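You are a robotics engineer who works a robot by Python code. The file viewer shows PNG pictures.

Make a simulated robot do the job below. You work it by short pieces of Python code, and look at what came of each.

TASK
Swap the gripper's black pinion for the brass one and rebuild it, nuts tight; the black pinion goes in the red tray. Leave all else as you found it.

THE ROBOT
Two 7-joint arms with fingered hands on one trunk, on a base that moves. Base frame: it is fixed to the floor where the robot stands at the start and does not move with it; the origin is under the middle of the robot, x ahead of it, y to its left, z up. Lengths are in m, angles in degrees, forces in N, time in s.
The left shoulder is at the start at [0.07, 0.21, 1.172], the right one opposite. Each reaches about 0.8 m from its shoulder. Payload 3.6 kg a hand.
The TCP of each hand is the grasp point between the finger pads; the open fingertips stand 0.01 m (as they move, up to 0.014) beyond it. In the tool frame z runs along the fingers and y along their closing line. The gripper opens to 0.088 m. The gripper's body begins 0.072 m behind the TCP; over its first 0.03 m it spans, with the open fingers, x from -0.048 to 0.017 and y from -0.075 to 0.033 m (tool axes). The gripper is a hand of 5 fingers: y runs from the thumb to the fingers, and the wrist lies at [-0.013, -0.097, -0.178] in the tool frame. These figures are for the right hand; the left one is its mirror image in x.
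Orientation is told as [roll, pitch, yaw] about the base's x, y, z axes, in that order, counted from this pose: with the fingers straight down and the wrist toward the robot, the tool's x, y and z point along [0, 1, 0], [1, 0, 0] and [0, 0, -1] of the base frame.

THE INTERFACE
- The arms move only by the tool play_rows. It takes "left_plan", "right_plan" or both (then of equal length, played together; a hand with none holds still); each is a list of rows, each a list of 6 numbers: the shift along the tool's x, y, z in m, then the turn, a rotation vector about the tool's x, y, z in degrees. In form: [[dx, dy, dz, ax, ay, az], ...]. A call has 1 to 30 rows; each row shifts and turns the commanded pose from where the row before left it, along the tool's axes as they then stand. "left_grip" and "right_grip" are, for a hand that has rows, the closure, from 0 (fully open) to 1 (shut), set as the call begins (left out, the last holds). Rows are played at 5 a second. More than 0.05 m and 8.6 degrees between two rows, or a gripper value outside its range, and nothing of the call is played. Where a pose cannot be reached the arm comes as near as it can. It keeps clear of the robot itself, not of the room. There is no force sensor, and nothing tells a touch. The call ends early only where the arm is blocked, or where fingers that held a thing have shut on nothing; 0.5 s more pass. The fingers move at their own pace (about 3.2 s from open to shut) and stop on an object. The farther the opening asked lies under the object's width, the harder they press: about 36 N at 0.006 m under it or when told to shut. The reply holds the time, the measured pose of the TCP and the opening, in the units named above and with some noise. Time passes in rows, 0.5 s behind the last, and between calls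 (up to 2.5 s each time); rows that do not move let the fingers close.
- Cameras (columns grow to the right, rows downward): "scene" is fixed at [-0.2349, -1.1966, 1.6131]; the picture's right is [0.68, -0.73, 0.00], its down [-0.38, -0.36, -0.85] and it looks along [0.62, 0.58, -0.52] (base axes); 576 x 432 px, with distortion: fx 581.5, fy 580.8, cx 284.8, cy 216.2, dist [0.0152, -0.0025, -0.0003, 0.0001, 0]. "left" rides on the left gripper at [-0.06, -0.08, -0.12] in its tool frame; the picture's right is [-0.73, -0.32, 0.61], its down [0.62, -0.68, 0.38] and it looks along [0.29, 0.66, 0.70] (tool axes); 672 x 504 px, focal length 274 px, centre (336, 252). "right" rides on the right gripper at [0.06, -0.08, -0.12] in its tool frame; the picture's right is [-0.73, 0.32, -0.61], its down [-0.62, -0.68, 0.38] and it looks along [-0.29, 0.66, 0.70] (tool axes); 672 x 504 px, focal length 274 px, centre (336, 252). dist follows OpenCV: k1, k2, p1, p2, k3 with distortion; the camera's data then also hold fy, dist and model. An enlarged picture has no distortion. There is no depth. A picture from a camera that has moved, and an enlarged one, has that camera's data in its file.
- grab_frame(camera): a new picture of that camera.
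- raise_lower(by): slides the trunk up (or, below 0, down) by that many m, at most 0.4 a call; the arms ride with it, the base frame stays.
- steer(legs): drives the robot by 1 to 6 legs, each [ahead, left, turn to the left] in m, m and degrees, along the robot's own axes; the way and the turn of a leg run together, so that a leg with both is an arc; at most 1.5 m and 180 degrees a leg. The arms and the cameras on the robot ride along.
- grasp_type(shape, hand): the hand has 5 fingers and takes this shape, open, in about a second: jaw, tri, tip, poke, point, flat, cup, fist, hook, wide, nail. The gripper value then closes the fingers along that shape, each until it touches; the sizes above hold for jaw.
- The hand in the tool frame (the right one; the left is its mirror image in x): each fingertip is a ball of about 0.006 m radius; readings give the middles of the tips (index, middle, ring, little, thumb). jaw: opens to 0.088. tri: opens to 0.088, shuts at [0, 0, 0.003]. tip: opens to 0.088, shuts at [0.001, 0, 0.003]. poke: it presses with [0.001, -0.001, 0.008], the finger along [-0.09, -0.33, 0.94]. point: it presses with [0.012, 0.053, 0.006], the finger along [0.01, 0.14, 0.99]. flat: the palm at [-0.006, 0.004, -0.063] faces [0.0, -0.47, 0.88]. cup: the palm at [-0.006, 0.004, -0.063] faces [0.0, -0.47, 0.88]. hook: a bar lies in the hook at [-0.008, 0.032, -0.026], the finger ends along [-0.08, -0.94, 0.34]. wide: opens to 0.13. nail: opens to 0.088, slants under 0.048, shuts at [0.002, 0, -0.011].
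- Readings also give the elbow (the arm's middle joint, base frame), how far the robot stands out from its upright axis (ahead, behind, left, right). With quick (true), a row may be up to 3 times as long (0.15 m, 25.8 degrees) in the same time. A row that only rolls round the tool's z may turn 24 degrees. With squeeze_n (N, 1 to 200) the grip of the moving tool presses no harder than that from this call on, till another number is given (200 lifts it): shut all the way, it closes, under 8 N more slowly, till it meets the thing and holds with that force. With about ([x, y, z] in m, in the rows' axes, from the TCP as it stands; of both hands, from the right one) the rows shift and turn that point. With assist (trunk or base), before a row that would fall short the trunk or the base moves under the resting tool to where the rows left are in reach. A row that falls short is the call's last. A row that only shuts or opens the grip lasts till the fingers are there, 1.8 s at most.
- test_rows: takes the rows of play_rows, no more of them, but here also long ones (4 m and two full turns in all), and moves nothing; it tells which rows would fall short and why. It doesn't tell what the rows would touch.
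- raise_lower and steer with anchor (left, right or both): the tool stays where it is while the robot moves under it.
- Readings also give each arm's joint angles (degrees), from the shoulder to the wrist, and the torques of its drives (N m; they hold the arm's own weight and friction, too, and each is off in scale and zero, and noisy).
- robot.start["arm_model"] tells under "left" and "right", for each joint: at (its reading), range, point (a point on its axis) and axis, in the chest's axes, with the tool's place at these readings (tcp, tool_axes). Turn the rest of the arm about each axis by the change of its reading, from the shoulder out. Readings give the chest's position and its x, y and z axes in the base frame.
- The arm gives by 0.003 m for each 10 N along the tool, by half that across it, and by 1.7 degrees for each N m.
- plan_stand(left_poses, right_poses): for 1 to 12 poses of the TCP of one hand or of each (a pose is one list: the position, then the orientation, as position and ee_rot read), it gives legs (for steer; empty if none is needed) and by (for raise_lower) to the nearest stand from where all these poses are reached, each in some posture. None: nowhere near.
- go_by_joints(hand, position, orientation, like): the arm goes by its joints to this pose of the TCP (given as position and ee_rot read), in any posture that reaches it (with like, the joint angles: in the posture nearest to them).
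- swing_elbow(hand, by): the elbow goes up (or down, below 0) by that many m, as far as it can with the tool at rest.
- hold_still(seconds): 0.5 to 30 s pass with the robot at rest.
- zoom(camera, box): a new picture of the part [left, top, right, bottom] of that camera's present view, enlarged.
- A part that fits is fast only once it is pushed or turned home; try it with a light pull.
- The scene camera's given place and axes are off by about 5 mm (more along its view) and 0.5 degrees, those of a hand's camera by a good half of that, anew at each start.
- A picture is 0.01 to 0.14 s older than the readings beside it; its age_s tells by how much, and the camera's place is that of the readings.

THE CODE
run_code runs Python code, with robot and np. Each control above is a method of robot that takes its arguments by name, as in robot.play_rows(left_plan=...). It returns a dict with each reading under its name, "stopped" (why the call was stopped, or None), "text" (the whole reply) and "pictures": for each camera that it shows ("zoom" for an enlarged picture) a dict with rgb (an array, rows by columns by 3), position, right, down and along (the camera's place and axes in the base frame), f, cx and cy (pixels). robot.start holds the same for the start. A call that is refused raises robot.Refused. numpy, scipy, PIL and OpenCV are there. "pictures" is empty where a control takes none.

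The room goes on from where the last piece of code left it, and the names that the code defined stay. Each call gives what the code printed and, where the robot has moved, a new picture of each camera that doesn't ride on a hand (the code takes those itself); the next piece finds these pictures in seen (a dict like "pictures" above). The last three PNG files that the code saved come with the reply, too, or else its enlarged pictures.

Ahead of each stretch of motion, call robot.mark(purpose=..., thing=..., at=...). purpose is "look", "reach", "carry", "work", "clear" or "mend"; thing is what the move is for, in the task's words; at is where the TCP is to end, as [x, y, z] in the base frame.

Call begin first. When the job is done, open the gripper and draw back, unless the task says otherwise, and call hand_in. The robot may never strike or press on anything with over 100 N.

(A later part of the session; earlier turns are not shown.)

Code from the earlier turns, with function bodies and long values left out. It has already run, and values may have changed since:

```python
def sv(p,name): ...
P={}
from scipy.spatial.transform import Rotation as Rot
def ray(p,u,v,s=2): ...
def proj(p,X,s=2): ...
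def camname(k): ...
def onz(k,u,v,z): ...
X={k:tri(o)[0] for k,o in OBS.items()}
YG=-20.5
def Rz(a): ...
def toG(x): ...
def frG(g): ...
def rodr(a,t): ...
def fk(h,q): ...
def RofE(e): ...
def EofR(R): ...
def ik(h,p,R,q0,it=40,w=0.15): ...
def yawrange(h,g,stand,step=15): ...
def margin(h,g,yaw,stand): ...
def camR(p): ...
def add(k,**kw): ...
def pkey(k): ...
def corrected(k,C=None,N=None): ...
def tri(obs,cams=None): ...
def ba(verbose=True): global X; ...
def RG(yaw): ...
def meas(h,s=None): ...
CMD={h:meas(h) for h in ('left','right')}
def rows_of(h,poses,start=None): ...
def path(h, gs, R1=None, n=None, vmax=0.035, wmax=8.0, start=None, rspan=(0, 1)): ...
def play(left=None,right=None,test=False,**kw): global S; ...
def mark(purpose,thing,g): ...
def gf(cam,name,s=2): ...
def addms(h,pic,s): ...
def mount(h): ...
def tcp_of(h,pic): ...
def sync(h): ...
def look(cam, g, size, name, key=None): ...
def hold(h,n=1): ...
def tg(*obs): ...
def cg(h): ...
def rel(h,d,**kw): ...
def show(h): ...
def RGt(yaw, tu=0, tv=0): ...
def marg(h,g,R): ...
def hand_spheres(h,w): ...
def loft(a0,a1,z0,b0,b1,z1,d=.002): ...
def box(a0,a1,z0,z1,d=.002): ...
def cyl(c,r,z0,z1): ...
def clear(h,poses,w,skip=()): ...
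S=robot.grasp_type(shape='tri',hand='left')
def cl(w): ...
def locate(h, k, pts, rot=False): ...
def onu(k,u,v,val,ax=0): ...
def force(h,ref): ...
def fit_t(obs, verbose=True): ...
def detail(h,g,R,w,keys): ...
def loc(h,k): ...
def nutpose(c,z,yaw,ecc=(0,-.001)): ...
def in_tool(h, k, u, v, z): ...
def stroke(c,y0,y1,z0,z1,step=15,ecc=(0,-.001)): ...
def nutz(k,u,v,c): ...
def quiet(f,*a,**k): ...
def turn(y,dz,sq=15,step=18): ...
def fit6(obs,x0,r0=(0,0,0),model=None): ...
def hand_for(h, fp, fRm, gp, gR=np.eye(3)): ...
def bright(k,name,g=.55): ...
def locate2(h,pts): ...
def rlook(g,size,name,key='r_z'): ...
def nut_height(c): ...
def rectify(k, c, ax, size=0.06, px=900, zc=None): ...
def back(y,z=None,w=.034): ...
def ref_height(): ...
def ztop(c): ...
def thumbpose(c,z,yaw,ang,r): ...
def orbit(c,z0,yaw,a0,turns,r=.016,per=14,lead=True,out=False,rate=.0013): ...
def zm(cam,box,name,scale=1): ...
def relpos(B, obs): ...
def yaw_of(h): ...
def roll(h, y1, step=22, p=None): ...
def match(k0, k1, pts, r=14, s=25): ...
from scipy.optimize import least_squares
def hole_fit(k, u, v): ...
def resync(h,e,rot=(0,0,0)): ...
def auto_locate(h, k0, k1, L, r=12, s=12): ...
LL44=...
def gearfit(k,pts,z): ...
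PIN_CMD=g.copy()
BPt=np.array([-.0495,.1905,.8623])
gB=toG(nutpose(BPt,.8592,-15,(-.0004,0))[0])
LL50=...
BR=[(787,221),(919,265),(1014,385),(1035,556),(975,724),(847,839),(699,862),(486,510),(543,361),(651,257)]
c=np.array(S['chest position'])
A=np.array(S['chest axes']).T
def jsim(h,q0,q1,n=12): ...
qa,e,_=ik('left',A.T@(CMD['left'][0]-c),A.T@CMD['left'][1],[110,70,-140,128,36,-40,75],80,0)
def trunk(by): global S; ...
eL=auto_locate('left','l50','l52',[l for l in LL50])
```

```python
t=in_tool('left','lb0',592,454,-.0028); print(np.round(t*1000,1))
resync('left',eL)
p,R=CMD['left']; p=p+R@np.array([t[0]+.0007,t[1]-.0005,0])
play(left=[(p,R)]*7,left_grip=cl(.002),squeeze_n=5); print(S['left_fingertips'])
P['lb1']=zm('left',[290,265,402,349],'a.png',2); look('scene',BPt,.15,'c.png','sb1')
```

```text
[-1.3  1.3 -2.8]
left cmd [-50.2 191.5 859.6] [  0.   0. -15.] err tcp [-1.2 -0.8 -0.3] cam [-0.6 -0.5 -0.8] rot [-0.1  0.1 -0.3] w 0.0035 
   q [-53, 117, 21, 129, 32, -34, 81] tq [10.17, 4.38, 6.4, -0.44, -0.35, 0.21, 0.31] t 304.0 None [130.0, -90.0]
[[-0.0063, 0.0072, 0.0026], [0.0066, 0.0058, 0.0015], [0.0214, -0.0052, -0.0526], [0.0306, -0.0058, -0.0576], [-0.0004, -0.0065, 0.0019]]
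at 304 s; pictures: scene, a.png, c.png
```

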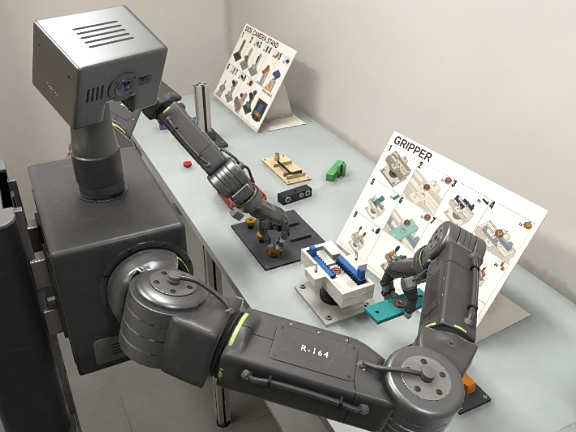

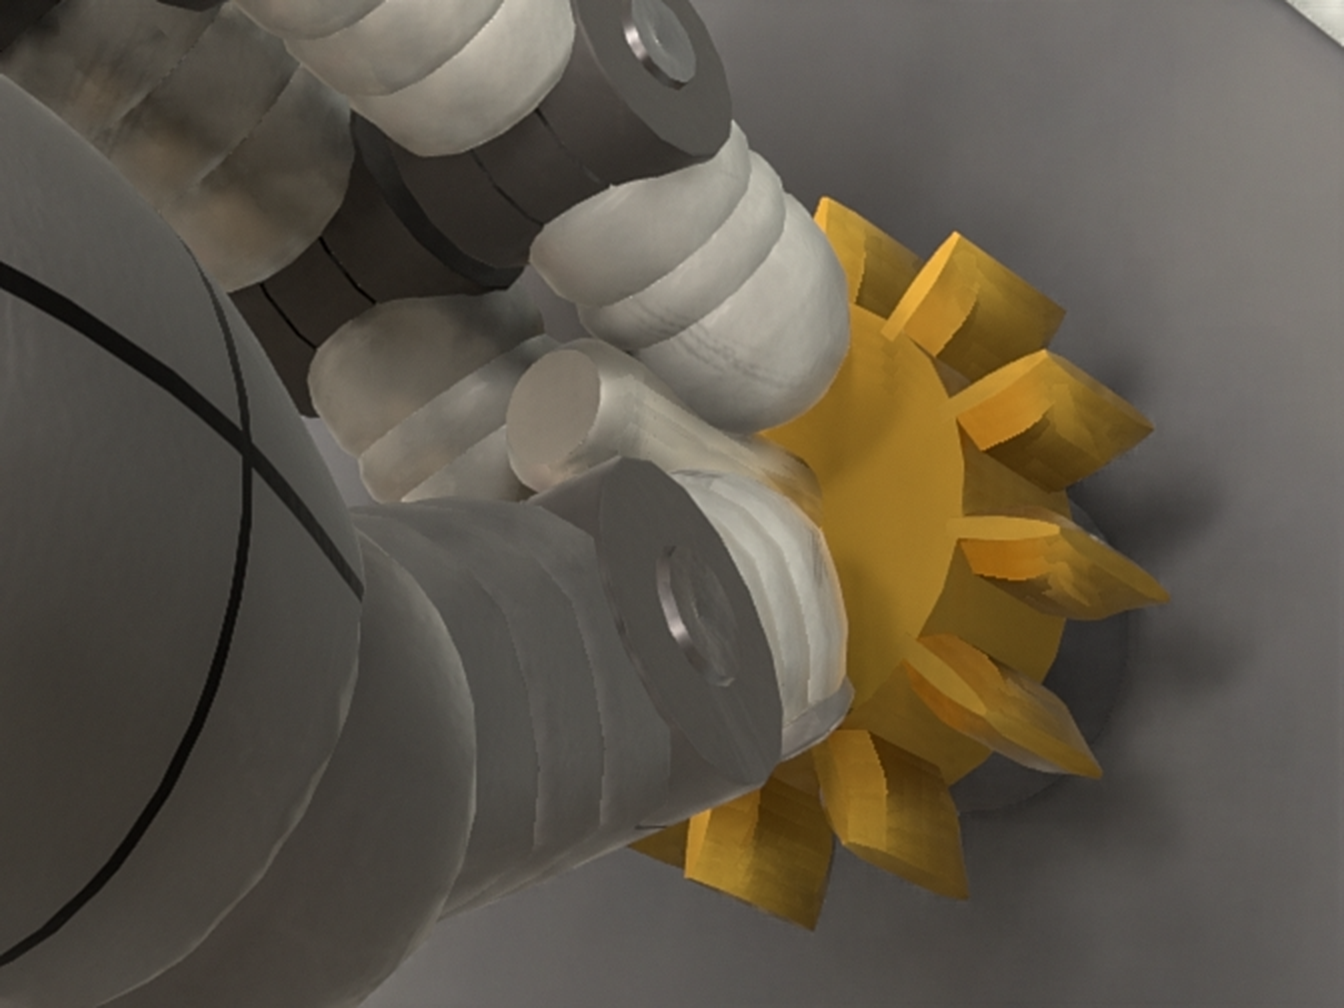

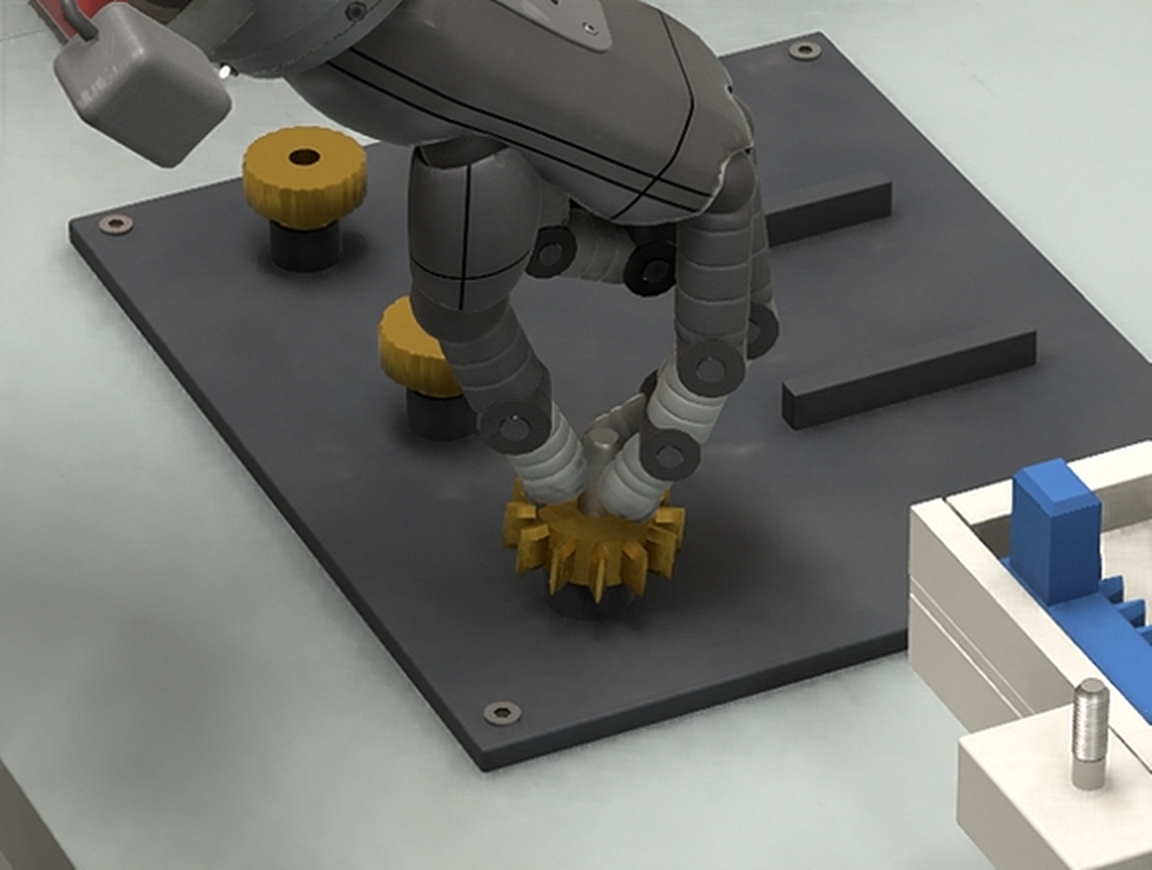

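```python
def pin_fit(k,top,bot,shaft,hb=None,zfix=None):
    p,R=tcp_of('left',P[k]); c=corrected(k,N={}); o=R.T@(c['position']-p)
    obs=[(i,0,q) for i,q in top.items()]+[(i,1,q) for i,q in bot.items()]+([(None,0,shaft)] if shaft else [])
    D=np.array([R.T@ray(c,*q)[1] for _,_,q in obs])
    def f(x):
        h=x[6] if hb is None else hb
        M=np.array([[0,0,-.017] if i is None else [.0175*np.cos(x[5]+i*np.pi/6),.0175*np.sin(x[5]+i*np.pi/6),b*h] for i,b,_ in obs])
        Q=Rot.from_rotvec([x[3],x[4],0]).apply(M)+x[:3]-o; r=(Q-D*(Q*D).sum(1)[:,None]).ravel()*1000
        return r if zfix is None else np.r_[r,(x[2]-zfix)*1000]
    s=least_squares(f,[0,0,.014,0,0,np.radians(135),.01],x_scale=[.001]*3+[.05]*3+[.001]); x=s.x
    ax=Rot.from_rotvec([x[3],x[4],0]).apply([0,0,1])
    print(k,'gear top',np.round(x[:3]*1000,2),'axis(down) lean x,y',np.round(np.degrees(ax[:2]),1),'phase',round(np.degrees(x[5]),1),'h',round(x[6]*1000,1),'rms',round(np.sqrt(np.mean(s.fun**2)),2)); return x,ax
x0,ax0=pin_fit('lb0',{0:(846,204),1:(980,247),2:(1078,375),3:(1097,560),4:(1026,745),9:(520,522)},{1:(1086,307),2:(1180,433),3:(1200,607),4:(1137,786),5:(1004,905)},(592,454)); HB=x0[6]
T1={0:(826,198),1:(956,232),2:(1046,351),3:(1059,529),4:(983,714),5:(843,845),6:(687,877)}; B1={1:(1066,311),2:(1154,428),3:(1170,599),4:(1102,775),5:(967,897),6:(813,930)}
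x1,ax1=pin_fit('lb1',T1,B1,(555,406),HB)
mark('carry','brass pinion',PIN_CMD)
g=cg('left')
play(left=[(frG(g+np.array([0,0,d])),CMD['left'][1]) for d in (.001,.003,.005)]); print(S['left_fingertips'])
P['lb2']=zm('left',[290,265,402,349],'a.png',2); look('scene',BPt,.15,'c.png','sb2')
def pin_track(k0,k1,T,B,sh,s=40):
    f=lambda d:{i:m[:2] for i,m in zip(d,match(k0,k1,list(d.values()),r=22,s=s)) if m[2]>.85}
    T,B=f(T),f(B); m=match(k0,k1,[sh],r=55,s=s)[0]; sh=m[:2]; print(T,B,m); return pin_fit(k1,T,B,None,HB)+(T,B,sh)
x2,ax2,T2,B2,sh2=pin_track('lb1','lb2',T1,B1,(555,406))
```

```text
lb0 gear top [-0.84  1.81 14.66] axis(down) lean x,y [0.3 0.2] phase 127.6 h 10.5 rms 0.05
lb1 gear top [-0.4   2.7  13.12] axis(down) lean x,y [ 1.3 -5.1] phase 126.5 h 10.0 rms 0.06
left cmd [-50.2 191.5 864.6] [  0.   0. -15.] err tcp [ 0.7  0.1 -1.8] cam [ 0.4 -0.9 -2.6] rot [-0.1  0.1 -0.3] w 0.0041 
   q [-51, 117, 20, 130, 33, -34, 80] tq [11.45, 4.57, 6.61, -0.01, -0.35, 0.13, 0.21] t 305.1 None [140.0, -90.0]
[[-0.0063, 0.0072, 0.0026], [0.0066, 0.0058, 0.0015], [0.0214, -0.0045, -0.0529], [0.0306, -0.0058, -0.0576], [-0.0004, -0.0065, 0.0019]]
{0: (842.5, 202.5), 1: (969.0, 243.0), 2: (1052.5, 367.0), 3: (1056.5, 546.5), 5: (827.5, 853.0), 6: (671.5, 875.5)} {1: (1079.0, 325.5), 2: (1160.5, 448.5), 5: (952.0, 909.0), 6: (798.0, 932.5)} (556.5, 402.5, 0.97)
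lb2 gear top [-0.47  2.44 12.92] axis(down) lean x,y [ 1.7 -6.4] phase 128.9 h 10.0 rms 0.05
at 305 s; pictures: scene, a.png, c.png
```

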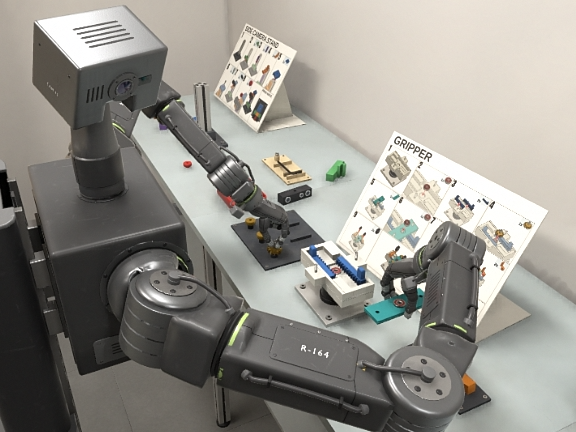

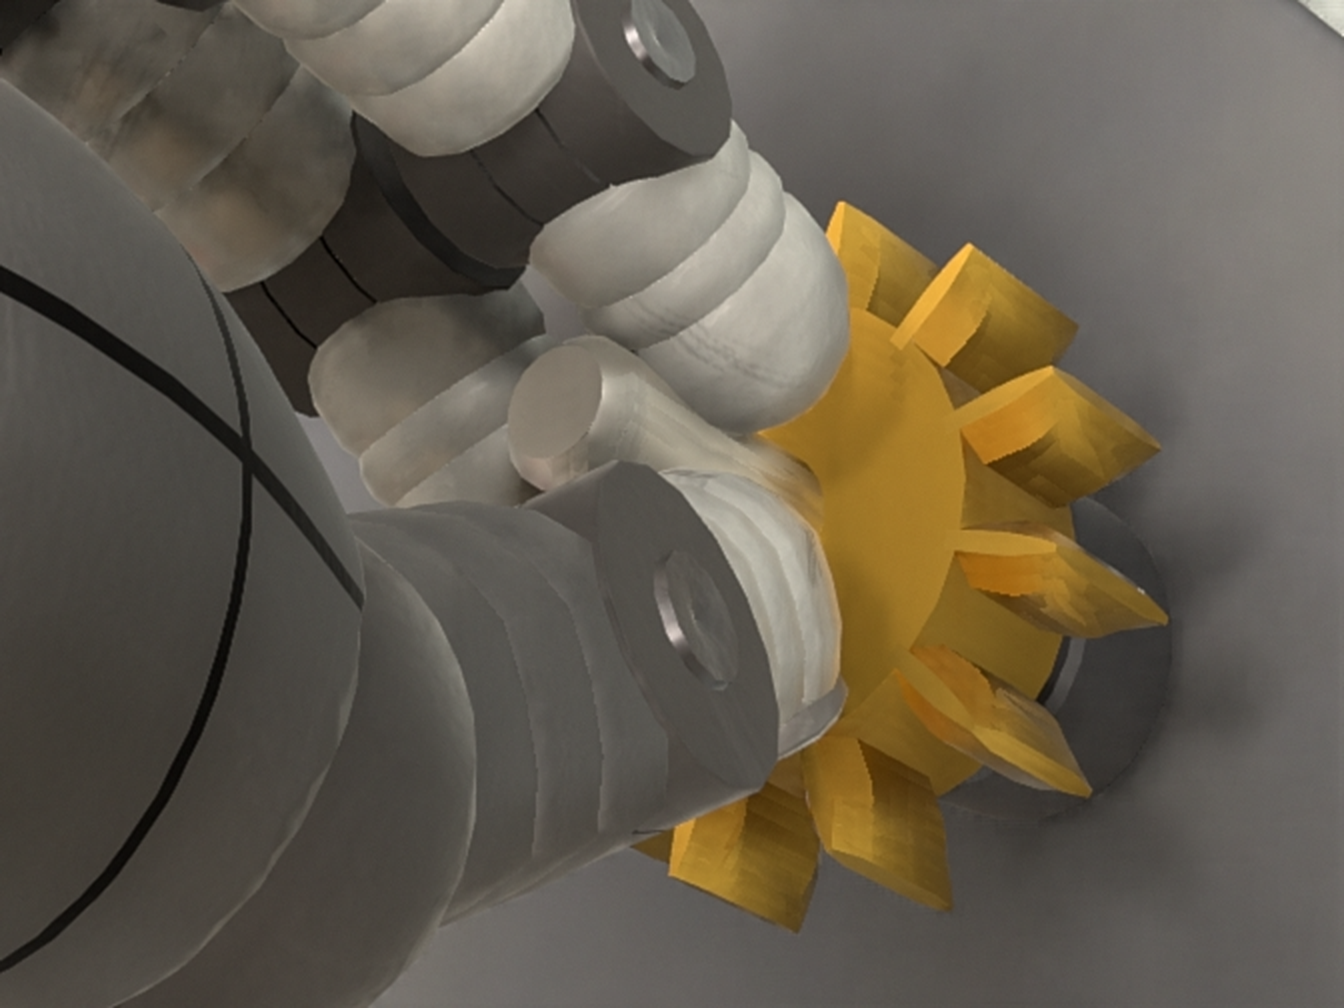

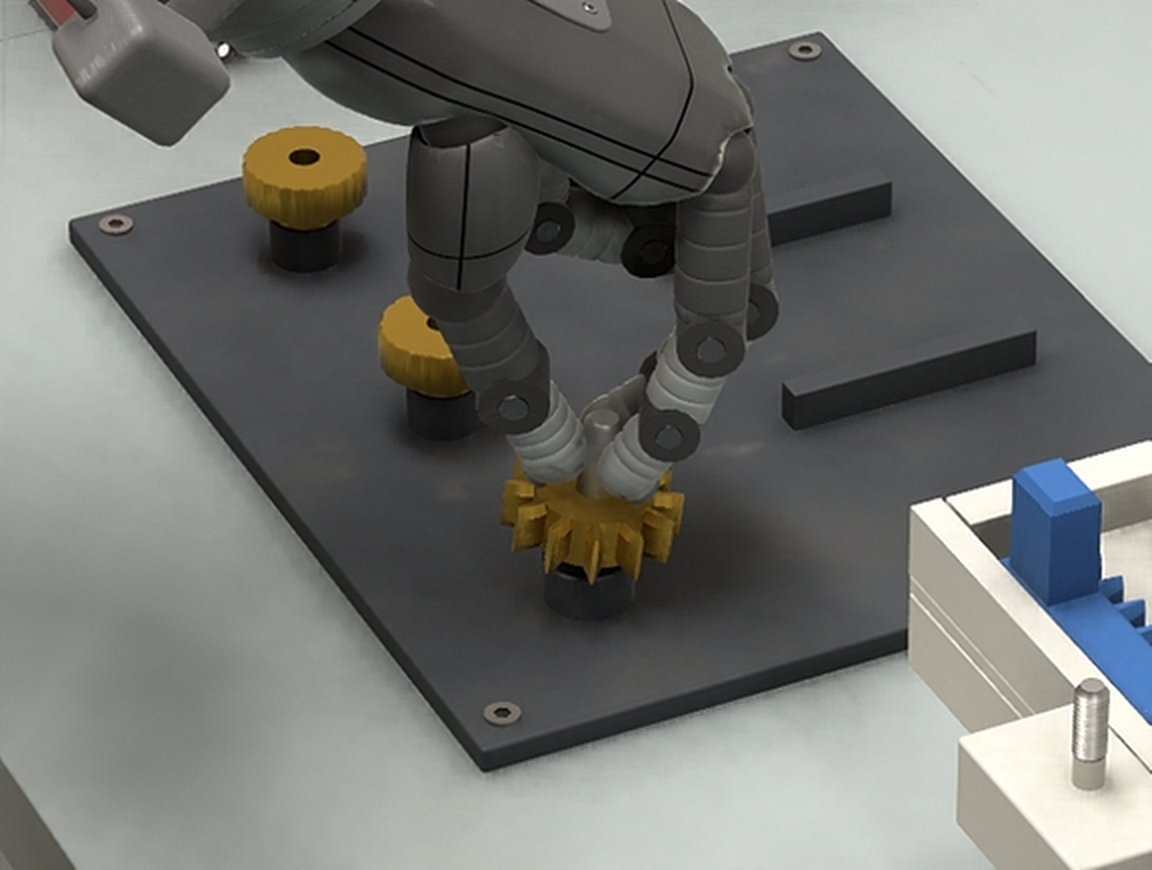

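```python
def pin_hand(x,ax,gtop,phase,yaw_near):
    # hand pose that puts the gear's top centre at gtop (G), upright, teeth at phase (mod 30)
    Rp=Rot.from_rotvec([x[3],x[4],0]).as_matrix()
    # upright pinion in a hand at yaw y has a tooth at G angle y+90-x5
    y=phase-90+np.degrees(x[5]); y=yaw_near+(y-yaw_near+15)%30-15
    R=RG(y)@Rp.T; return frG(gtop)-R@x[:3],R,y
p,R=CMD['left']; stub=toG(p+R@(x2[:3]+ax2*.017))
ph=(-15+90-np.degrees(x2[5]))%30; print(stub,ph)
p1,R1,y=pin_hand(x2,ax2,stub+[0,0,.017+.014],ph,-15)
play(left=path('left',[toG(p1)],R1,n=5))
P['lb3']=zm('left',[290,265,402,349],'a.png',2); look('scene',BPt,.15,'c.png','sb3')
x3,ax3,T3,B3,sh3=pin_track('lb1','lb3',T1,B1,(555,406))
```

```text
[-0.0496  0.1914  0.8348] 6.08054402822313
left cmd [-53.1 193.2 878.4] [ -1.7  -6.4 -14.9] err tcp [ 1.1  0.4 -1.9] cam [ 0.4 -0.4 -1.3] rot [ 0.1 -0.1 -0.2] w 0.004 
   q [-48, 108, 19, 133, 26, -35, 79] tq [9.19, 5.09, 7.05, 0.04, -0.48, 0.17, 0.32] t 306.7 None [360.0, -110.0]
{1: (970.5, 245.5), 2: (1053.0, 369.5), 5: (829.0, 856.0), 6: (669.0, 876.5)} {} (556.0, 403.5, 0.89)
lb3 gear top [-0.68  2.08 12.21] axis(down) lean x,y [ 2.2 -5.4] phase 129.2 h 10.0 rms 0.04
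at 307 s; pictures: scene, a.png, c.png
```

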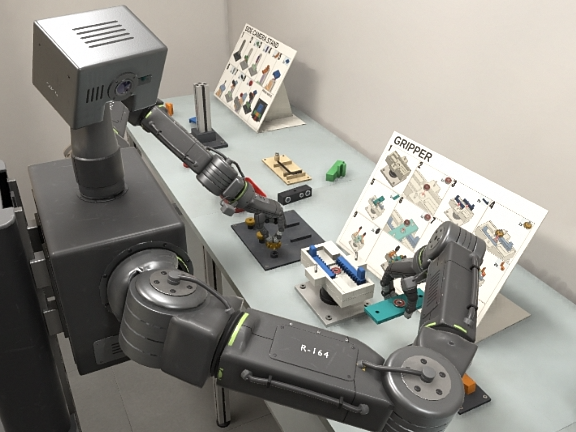

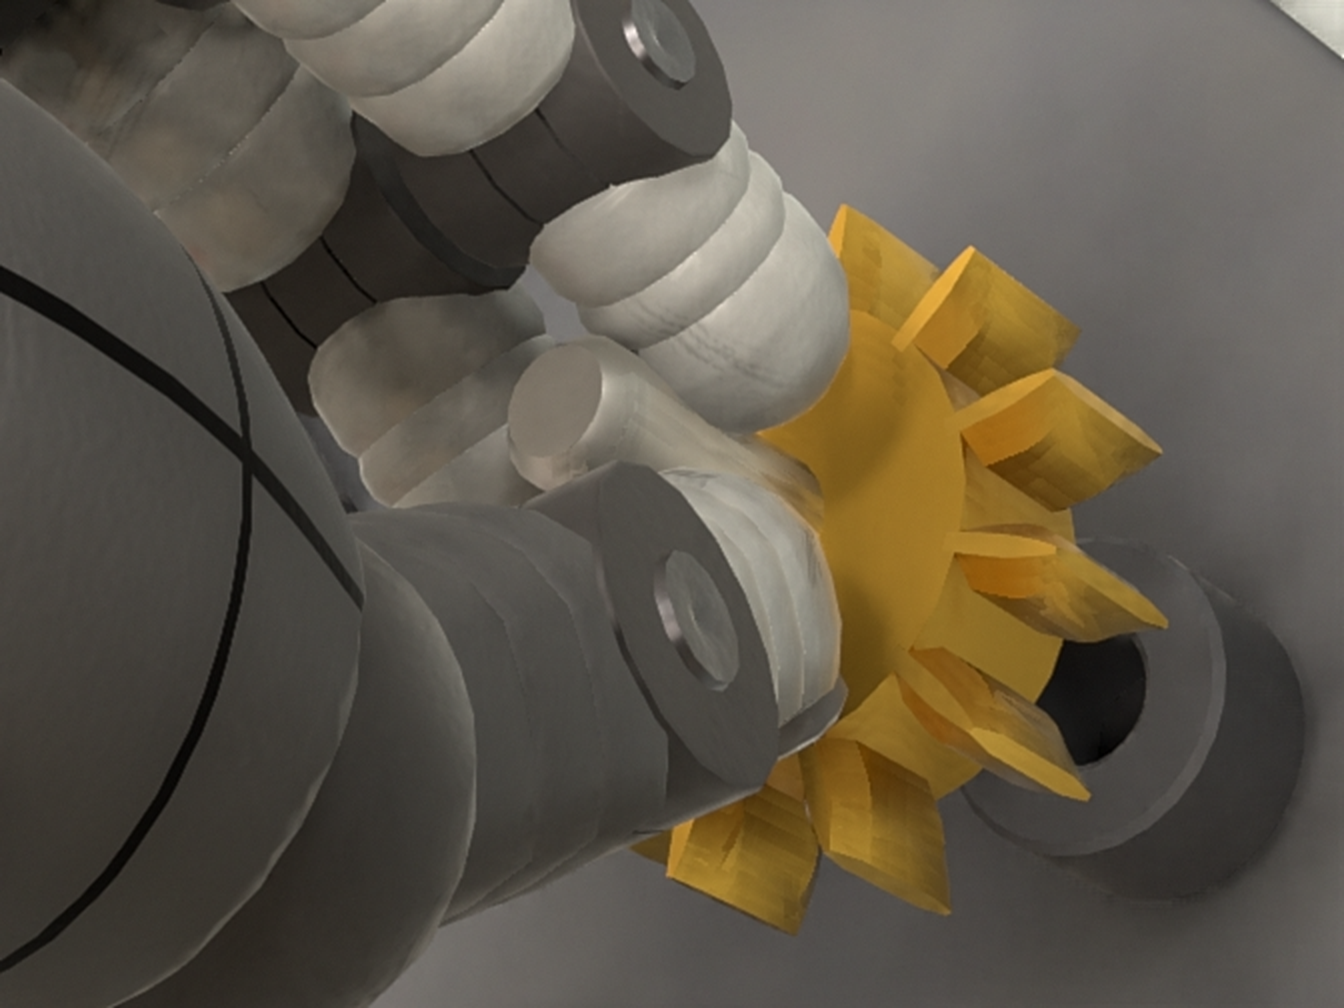

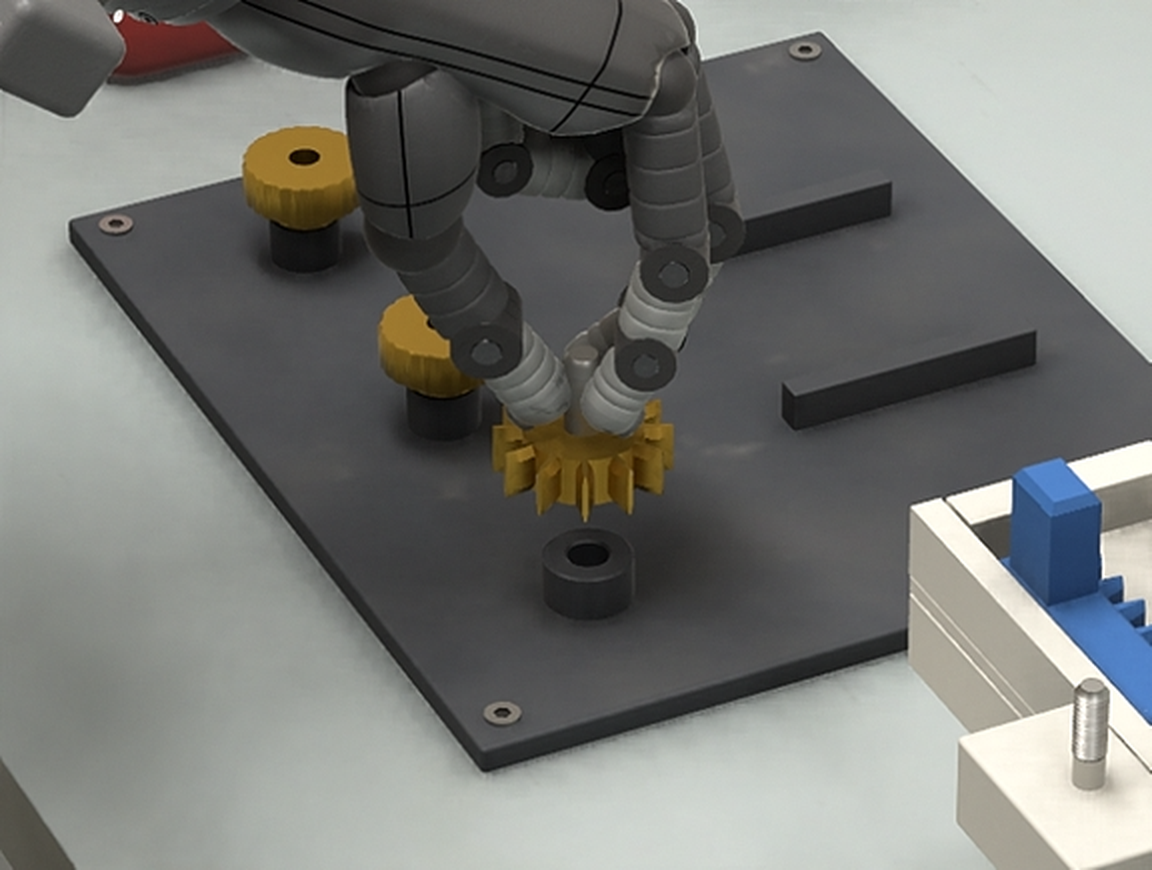

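```python
T3={0:(843,205),1:(970.5,245.5),2:(1053,369.5),3:(1056,550),4:(972,730),5:(829,856),6:(669,876.5)}; B3={1:(1081,329),2:(1162,452),3:(1168,626),4:(1089,799),5:(949,913),6:(795,934)}
x3,ax3=pin_fit('lb3',T3,B3,(556,403.5),HB)
BRG=np.array([.0005,-.0016,.8973])
p1,R1,y=pin_hand(x3,ax3,[BRG[0],BRG[1],.936],1.0,-52); print(y); g1=toG(p1); g=cg('left')
pl=path('left',[g+[.005,-.005,.085],[.003,.11,.982],g1+[0,.005,.032],g1],R1,vmax=.026,rspan=(.1,.85)); print(len(pl)); print(np.round([toG(p)*1000 for p,_ in pl]).tolist())
r=play(left=pl+[(p1-[0,0,.01*i],R1) for i in range(1,5)],test=True)
if 'every row' in r['text']:
    play(left=pl)
    P['l53']=gf('left','/tmp/x.png'); eL=auto_locate('left','l44','l53',[l for l in LL44 if l[0]!='shaft'])
    P['lb4']=zm('left',[290,265,402,349],'/tmp/x.png',2); x4,ax4,T4,B4,sh4=pin_track('lb3','lb4',T3,B3,(556,403.5))
    P['lb4w']=zm('left',[322,270,434,354],'a.png',2); look('scene',np.array([0,0,.915]),.15,'c.png','sb4'); look('right',np.array([0,-.0015,.918]),.09,'b.png','rb4')
```

```text
lb3 gear top [-0.39  2.42 13.04] axis(down) lean x,y [ 2.1 -6.2] phase 129.1 h 10.0 rms 0.06
-49.85273689593299
13
[[-52.0, 192.0, 888.0], [-50.0, 190.0, 908.0], [-46.0, 184.0, 932.0], [-40.0, 175.0, 954.0], [-29.0, 159.0, 969.0], [-16.0, 138.0, 975.0], [-6.0, 115.0, 979.0], [-1.0, 91.0, 981.0], [1.0, 66.0, 981.0], [0.0, 42.0, 980.0], [-1.0, 18.0, 973.0], [-1.0, 5.0, 958.0], [-1.0, 2.0, 949.0]]
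17 every row is in reach
left fingertips at the last pose, as now bent (base frame): [[0.539, -0.622, 0.906], [0.552, -0.617, 0.906], [0.562, -0.596, 0.959], [0.571, -0.591, 0.964], [0.542, -0.608, 0.905]]
left cmd [ -1.3   1.9 948.7] [ -2.1  -6.2 -49.7] err tcp [-0.6 -1.1 -1.5] cam [-1.  -1.8 -0.8] rot [-0.1 -0.1 -0.2] w 0.003 
   q [-55, 144, 40, 118, 68, -14, 48] tq [15.57, 1.12, 7.38, -2.48, -0.25, 0.45, 0.32] t 309.9 None [0.0, -50.0]
[('h_nr', 896.0, 419.5), ('h_fr', 723.0, 445.5), ('b_nl', 955.0, 906.0), ('b_nr', 977.0, 581.0), ('fp_nl', 833.0, 373.0), ('fp_fl', 758.5, 390.5)]
seen err [-0.3 -0.4 -0.9] res [0.88 0.89 0.23 0.2  0.24 0.13]
{0: (844.5, 213.5), 1: (974.5, 258.5)} {} (567.5, 419.5, 0.26)
lb4 gear top [11.   23.23 47.76] axis(down) lean x,y [11.6 14.5] phase 126.7 h 10.0 rms 0.0
at 310 s; pictures: scene, a.png, c.png, b.png
```

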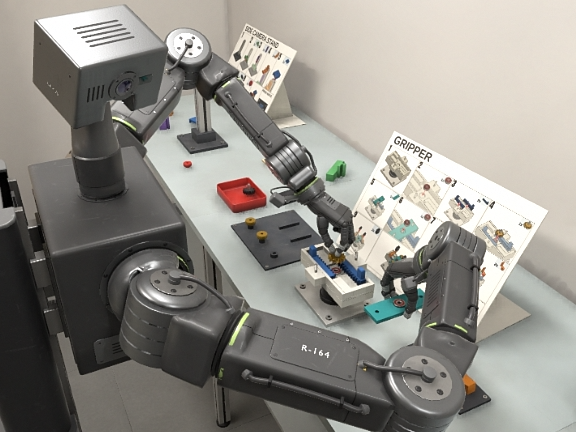

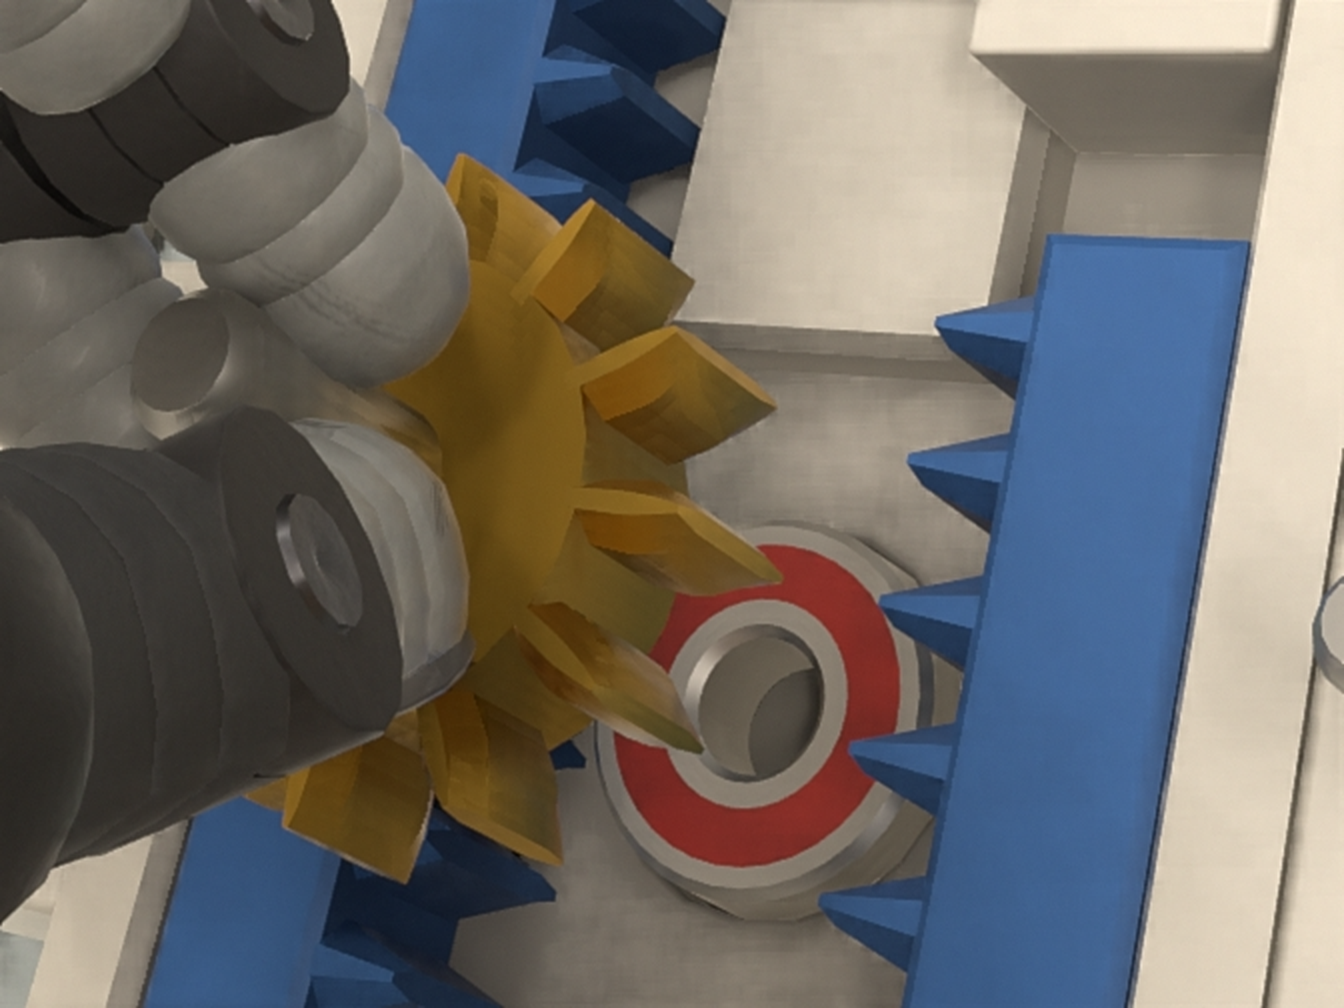

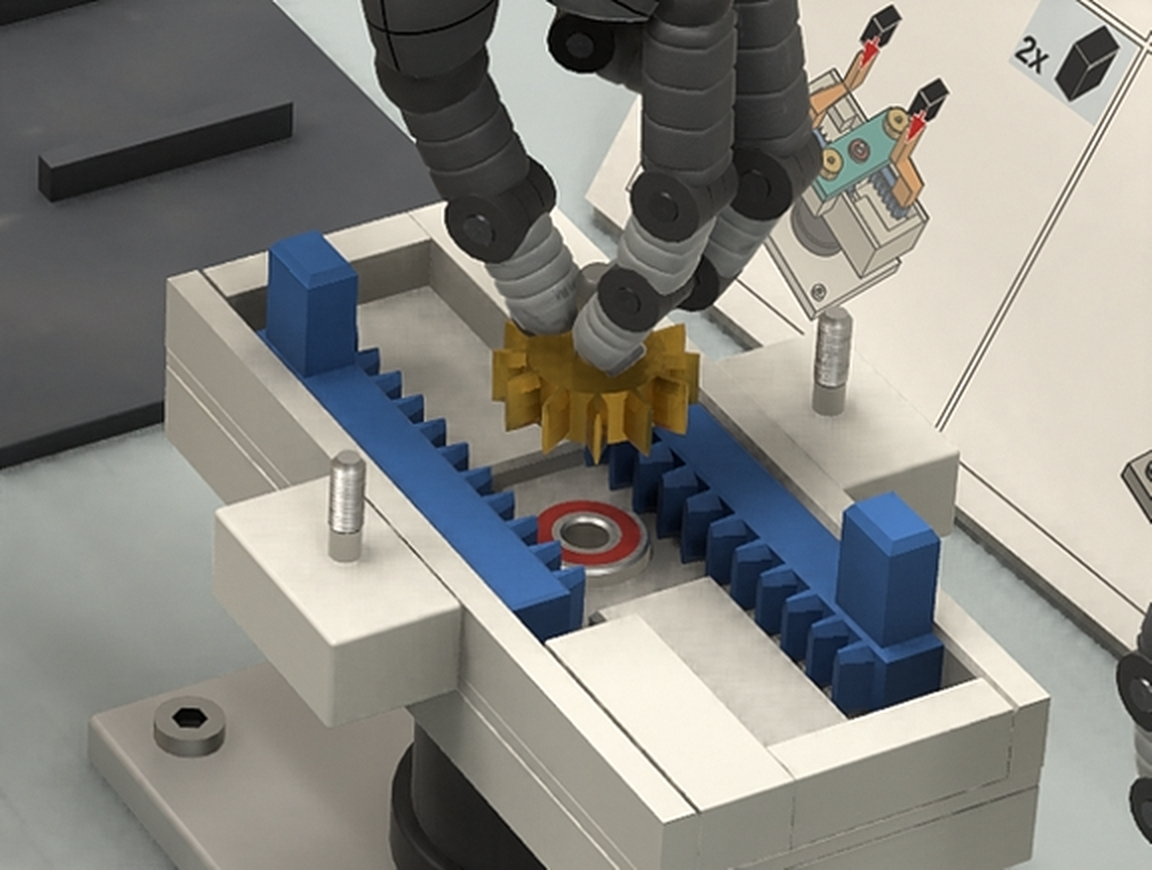

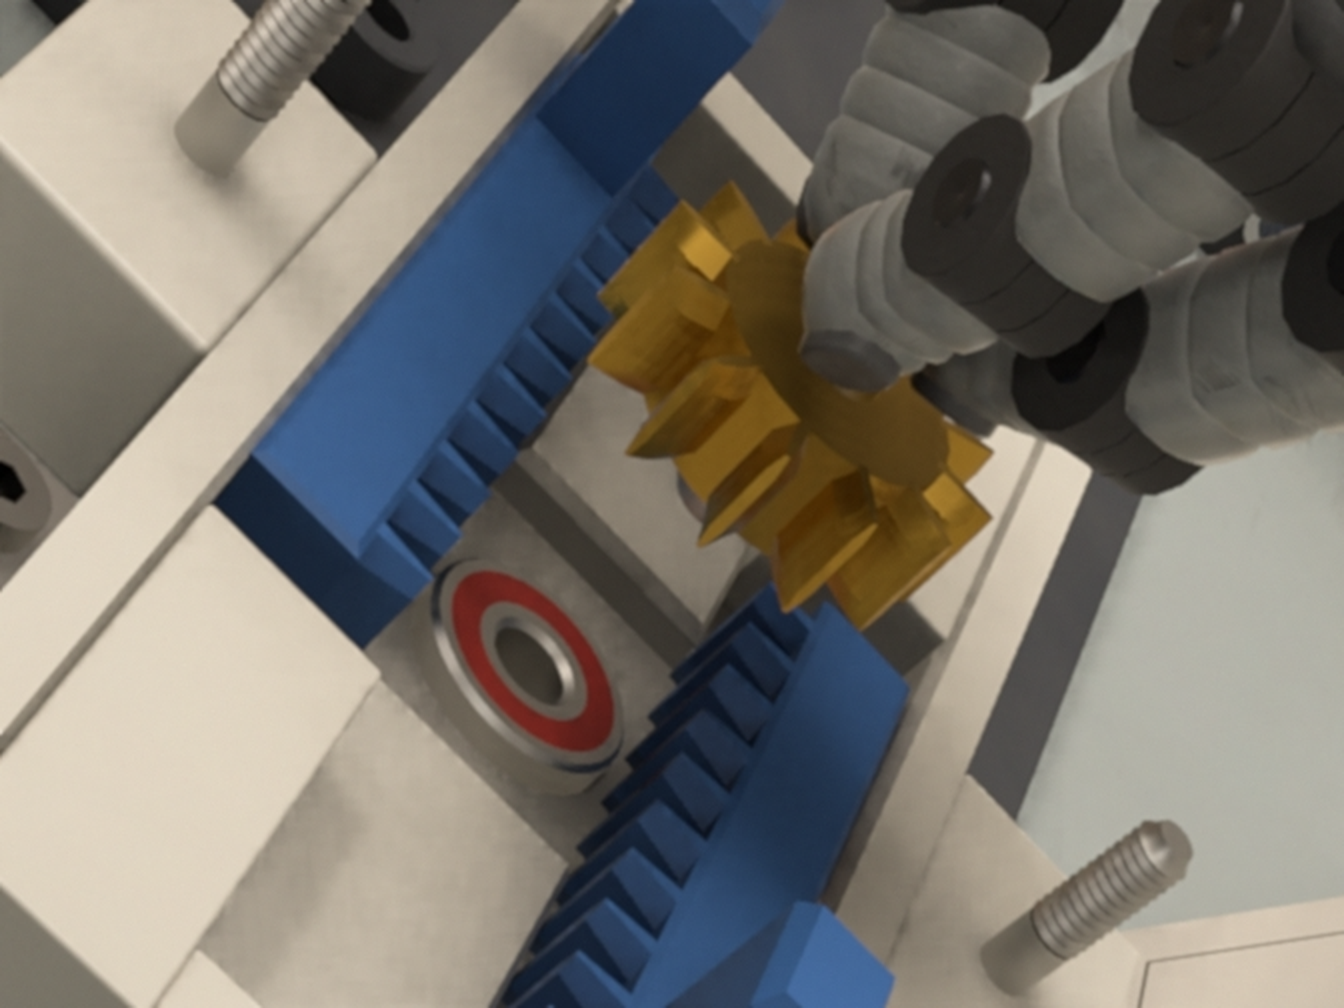

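```python
def shifted(k,B,px):
    c=corrected(k); o,d=ray(c,*px); x=frG(B); c['position']=x-d*((x-o)@d); return c
def pin_multi(views,g0,ph0):
    def model(x):
        a=np.radians(x[5]+30*np.arange(12)); M=np.r_[np.c_[.0175*np.cos(a),.0175*np.sin(a),0*a],np.c_[.0175*np.cos(a),.0175*np.sin(a),0*a-.0103],[[0,0,.017]]]
        return frG(Rot.from_rotvec([x[3],x[4],0]).apply(M)+x[:3])
    R=[(c['position'],ray(c,*q)[1]) for c,pts in views for q in pts]
    def f(x):
        M=model(x); out=[]
        for o,d in R:
            Q=M-o; E=Q-np.outer(Q@d,d); out.append(E[np.linalg.norm(E,axis=1).argmin()]*1000)
        return np.ravel(out)
    s=least_squares(f,[*g0,0,0,ph0],x_scale=[.001]*3+[.02,.02,1],loss='soft_l1',f_scale=.2); x=s.x
    up=Rot.from_rotvec([x[3],x[4],0]).apply([0,0,1])
    print('gear top',np.round(x[:3]*1000,2),'top leans u,v',np.round(np.degrees(up[:2]),1),'phase',round(x[5],1),'stub',np.round((x[:3]-up*.017)*1000,2),np.round(np.linalg.norm(s.fun.reshape(-1,3),axis=1),1)); return x
T4={0:(462,155),1:(592,199),2:(674,326),3:(678,507),4:(589,686),5:(443,808),6:(284,825)}; B4={1:(694,282),2:(777,405),3:(781,578),4:(704,750),5:(562,863),6:(405,882)}
x4,ax4=pin_fit('lb4w',T4,B4,(181,353),HB)
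print(np.round(onu('lb4w',756,704,BRG[2],2)*1000,2))
cL=shifted('lb4w',BRG,(756,704))
V=[(cL,list(T4.values())+list(B4.values())+[(181,353)]),(shifted('rb4',BRG,(534,661)),[(597,296),(589,361),(627,452),(700,545),(784,612),(866,628),(732,181),(683,200),(992,452),(991,517)]),(shifted('sb4',BRG,(586,532)),[(597,462),(549,454),(644,456),(510,430),(684,433),(507,321),(685,324)])]
xm=pin_multi(V,[0,-.002,.935],1)
P['tmpL']=P['lb4w']
def onc(c,u,v,z):
    o,d=ray(c,u,v); return toG(o+d*(z-o[2])/d[2])
print([np.round(onc(cL,u,v,.908)[:2]*1000,1).tolist() for u,v in ((936,321),(908,459),(879,601),(850,748),(820,901),(607,66),(583,186),(391,968))])
```

```text
lb4w gear top [ 0.04  2.31 13.59] axis(down) lean x,y [ 3.3 -5.2] phase 129.6 h 10.0 rms 0.06
[ -0.09  -1.44 897.3 ]
gear top [  0.32  -1.65 935.3 ] top leans u,v [-1.4  0.2] phase 0.2 stub [  0.74  -1.71 918.31] [0.1 0.1 0.2 0.1 0.3 0.2 0.2 0.3 0.1 0.2 0.1 0.1 0.1 0.2 0.2 0.1 0.1 0.2 0.3 0.5 0.1 0.1 0.4 0.6 0.  0.8 0.9 0.7 0.4 0.3 0.2]
[[-12.4, -21.3], [-12.4, -13.4], [-12.3, -5.5], [-12.4, 2.3], [-12.4, 10.2], [13.6, -36.8], [13.2, -28.8], [13.0, 18.1]]
at 310 s; pictures: none, as the robot has not moved
```

```python
def move_obj(h,pivot,dG,rotG=(0,0,0)):
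    # hand pose after turning the held thing about pivot (G) by rotG degrees and shifting it by dG
    p,R=CMD[h]; Q=Rot.from_rotvec(Rz(YG)@np.radians(rotG)).as_matrix(); c=frG(pivot)
    return c+Q@(p-c)+Rz(YG)@np.array(dG),Q@R
p1,R1=move_obj('left',xm[:3],[BRG[0]-xm[0],BRG[1]-xm[1],-.017],[-np.degrees(xm[3]),-np.degrees(xm[4]),.3])
play(left=path('left',[toG(p1)],R1,n=5))
P['lb5w']=zm('left',[322,270,434,354],'a.png',2); look('scene',np.array([0,0,.915]),.15,'c.png','sb5'); look('right',np.array([0,-.0015,.918]),.09,'b.png','rb5')
```

```text
left cmd [ -0.8   1.9 931.7] [ -3.   -5.2 -49.3] err tcp [ 0.6  1.2 -1. ] cam [ 0.2 -0.2 -0.2] rot [ 0.   0.  -0.1] w 0.003 
   q [-58, 145, 40, 116, 68, -14, 49] tq [16.47, 1.62, 7.23, -2.94, -0.18, 0.7, 0.2] t 311.6 None [0.0, -40.0]
at 312 s; pictures: scene, a.png, c.png, b.png
```

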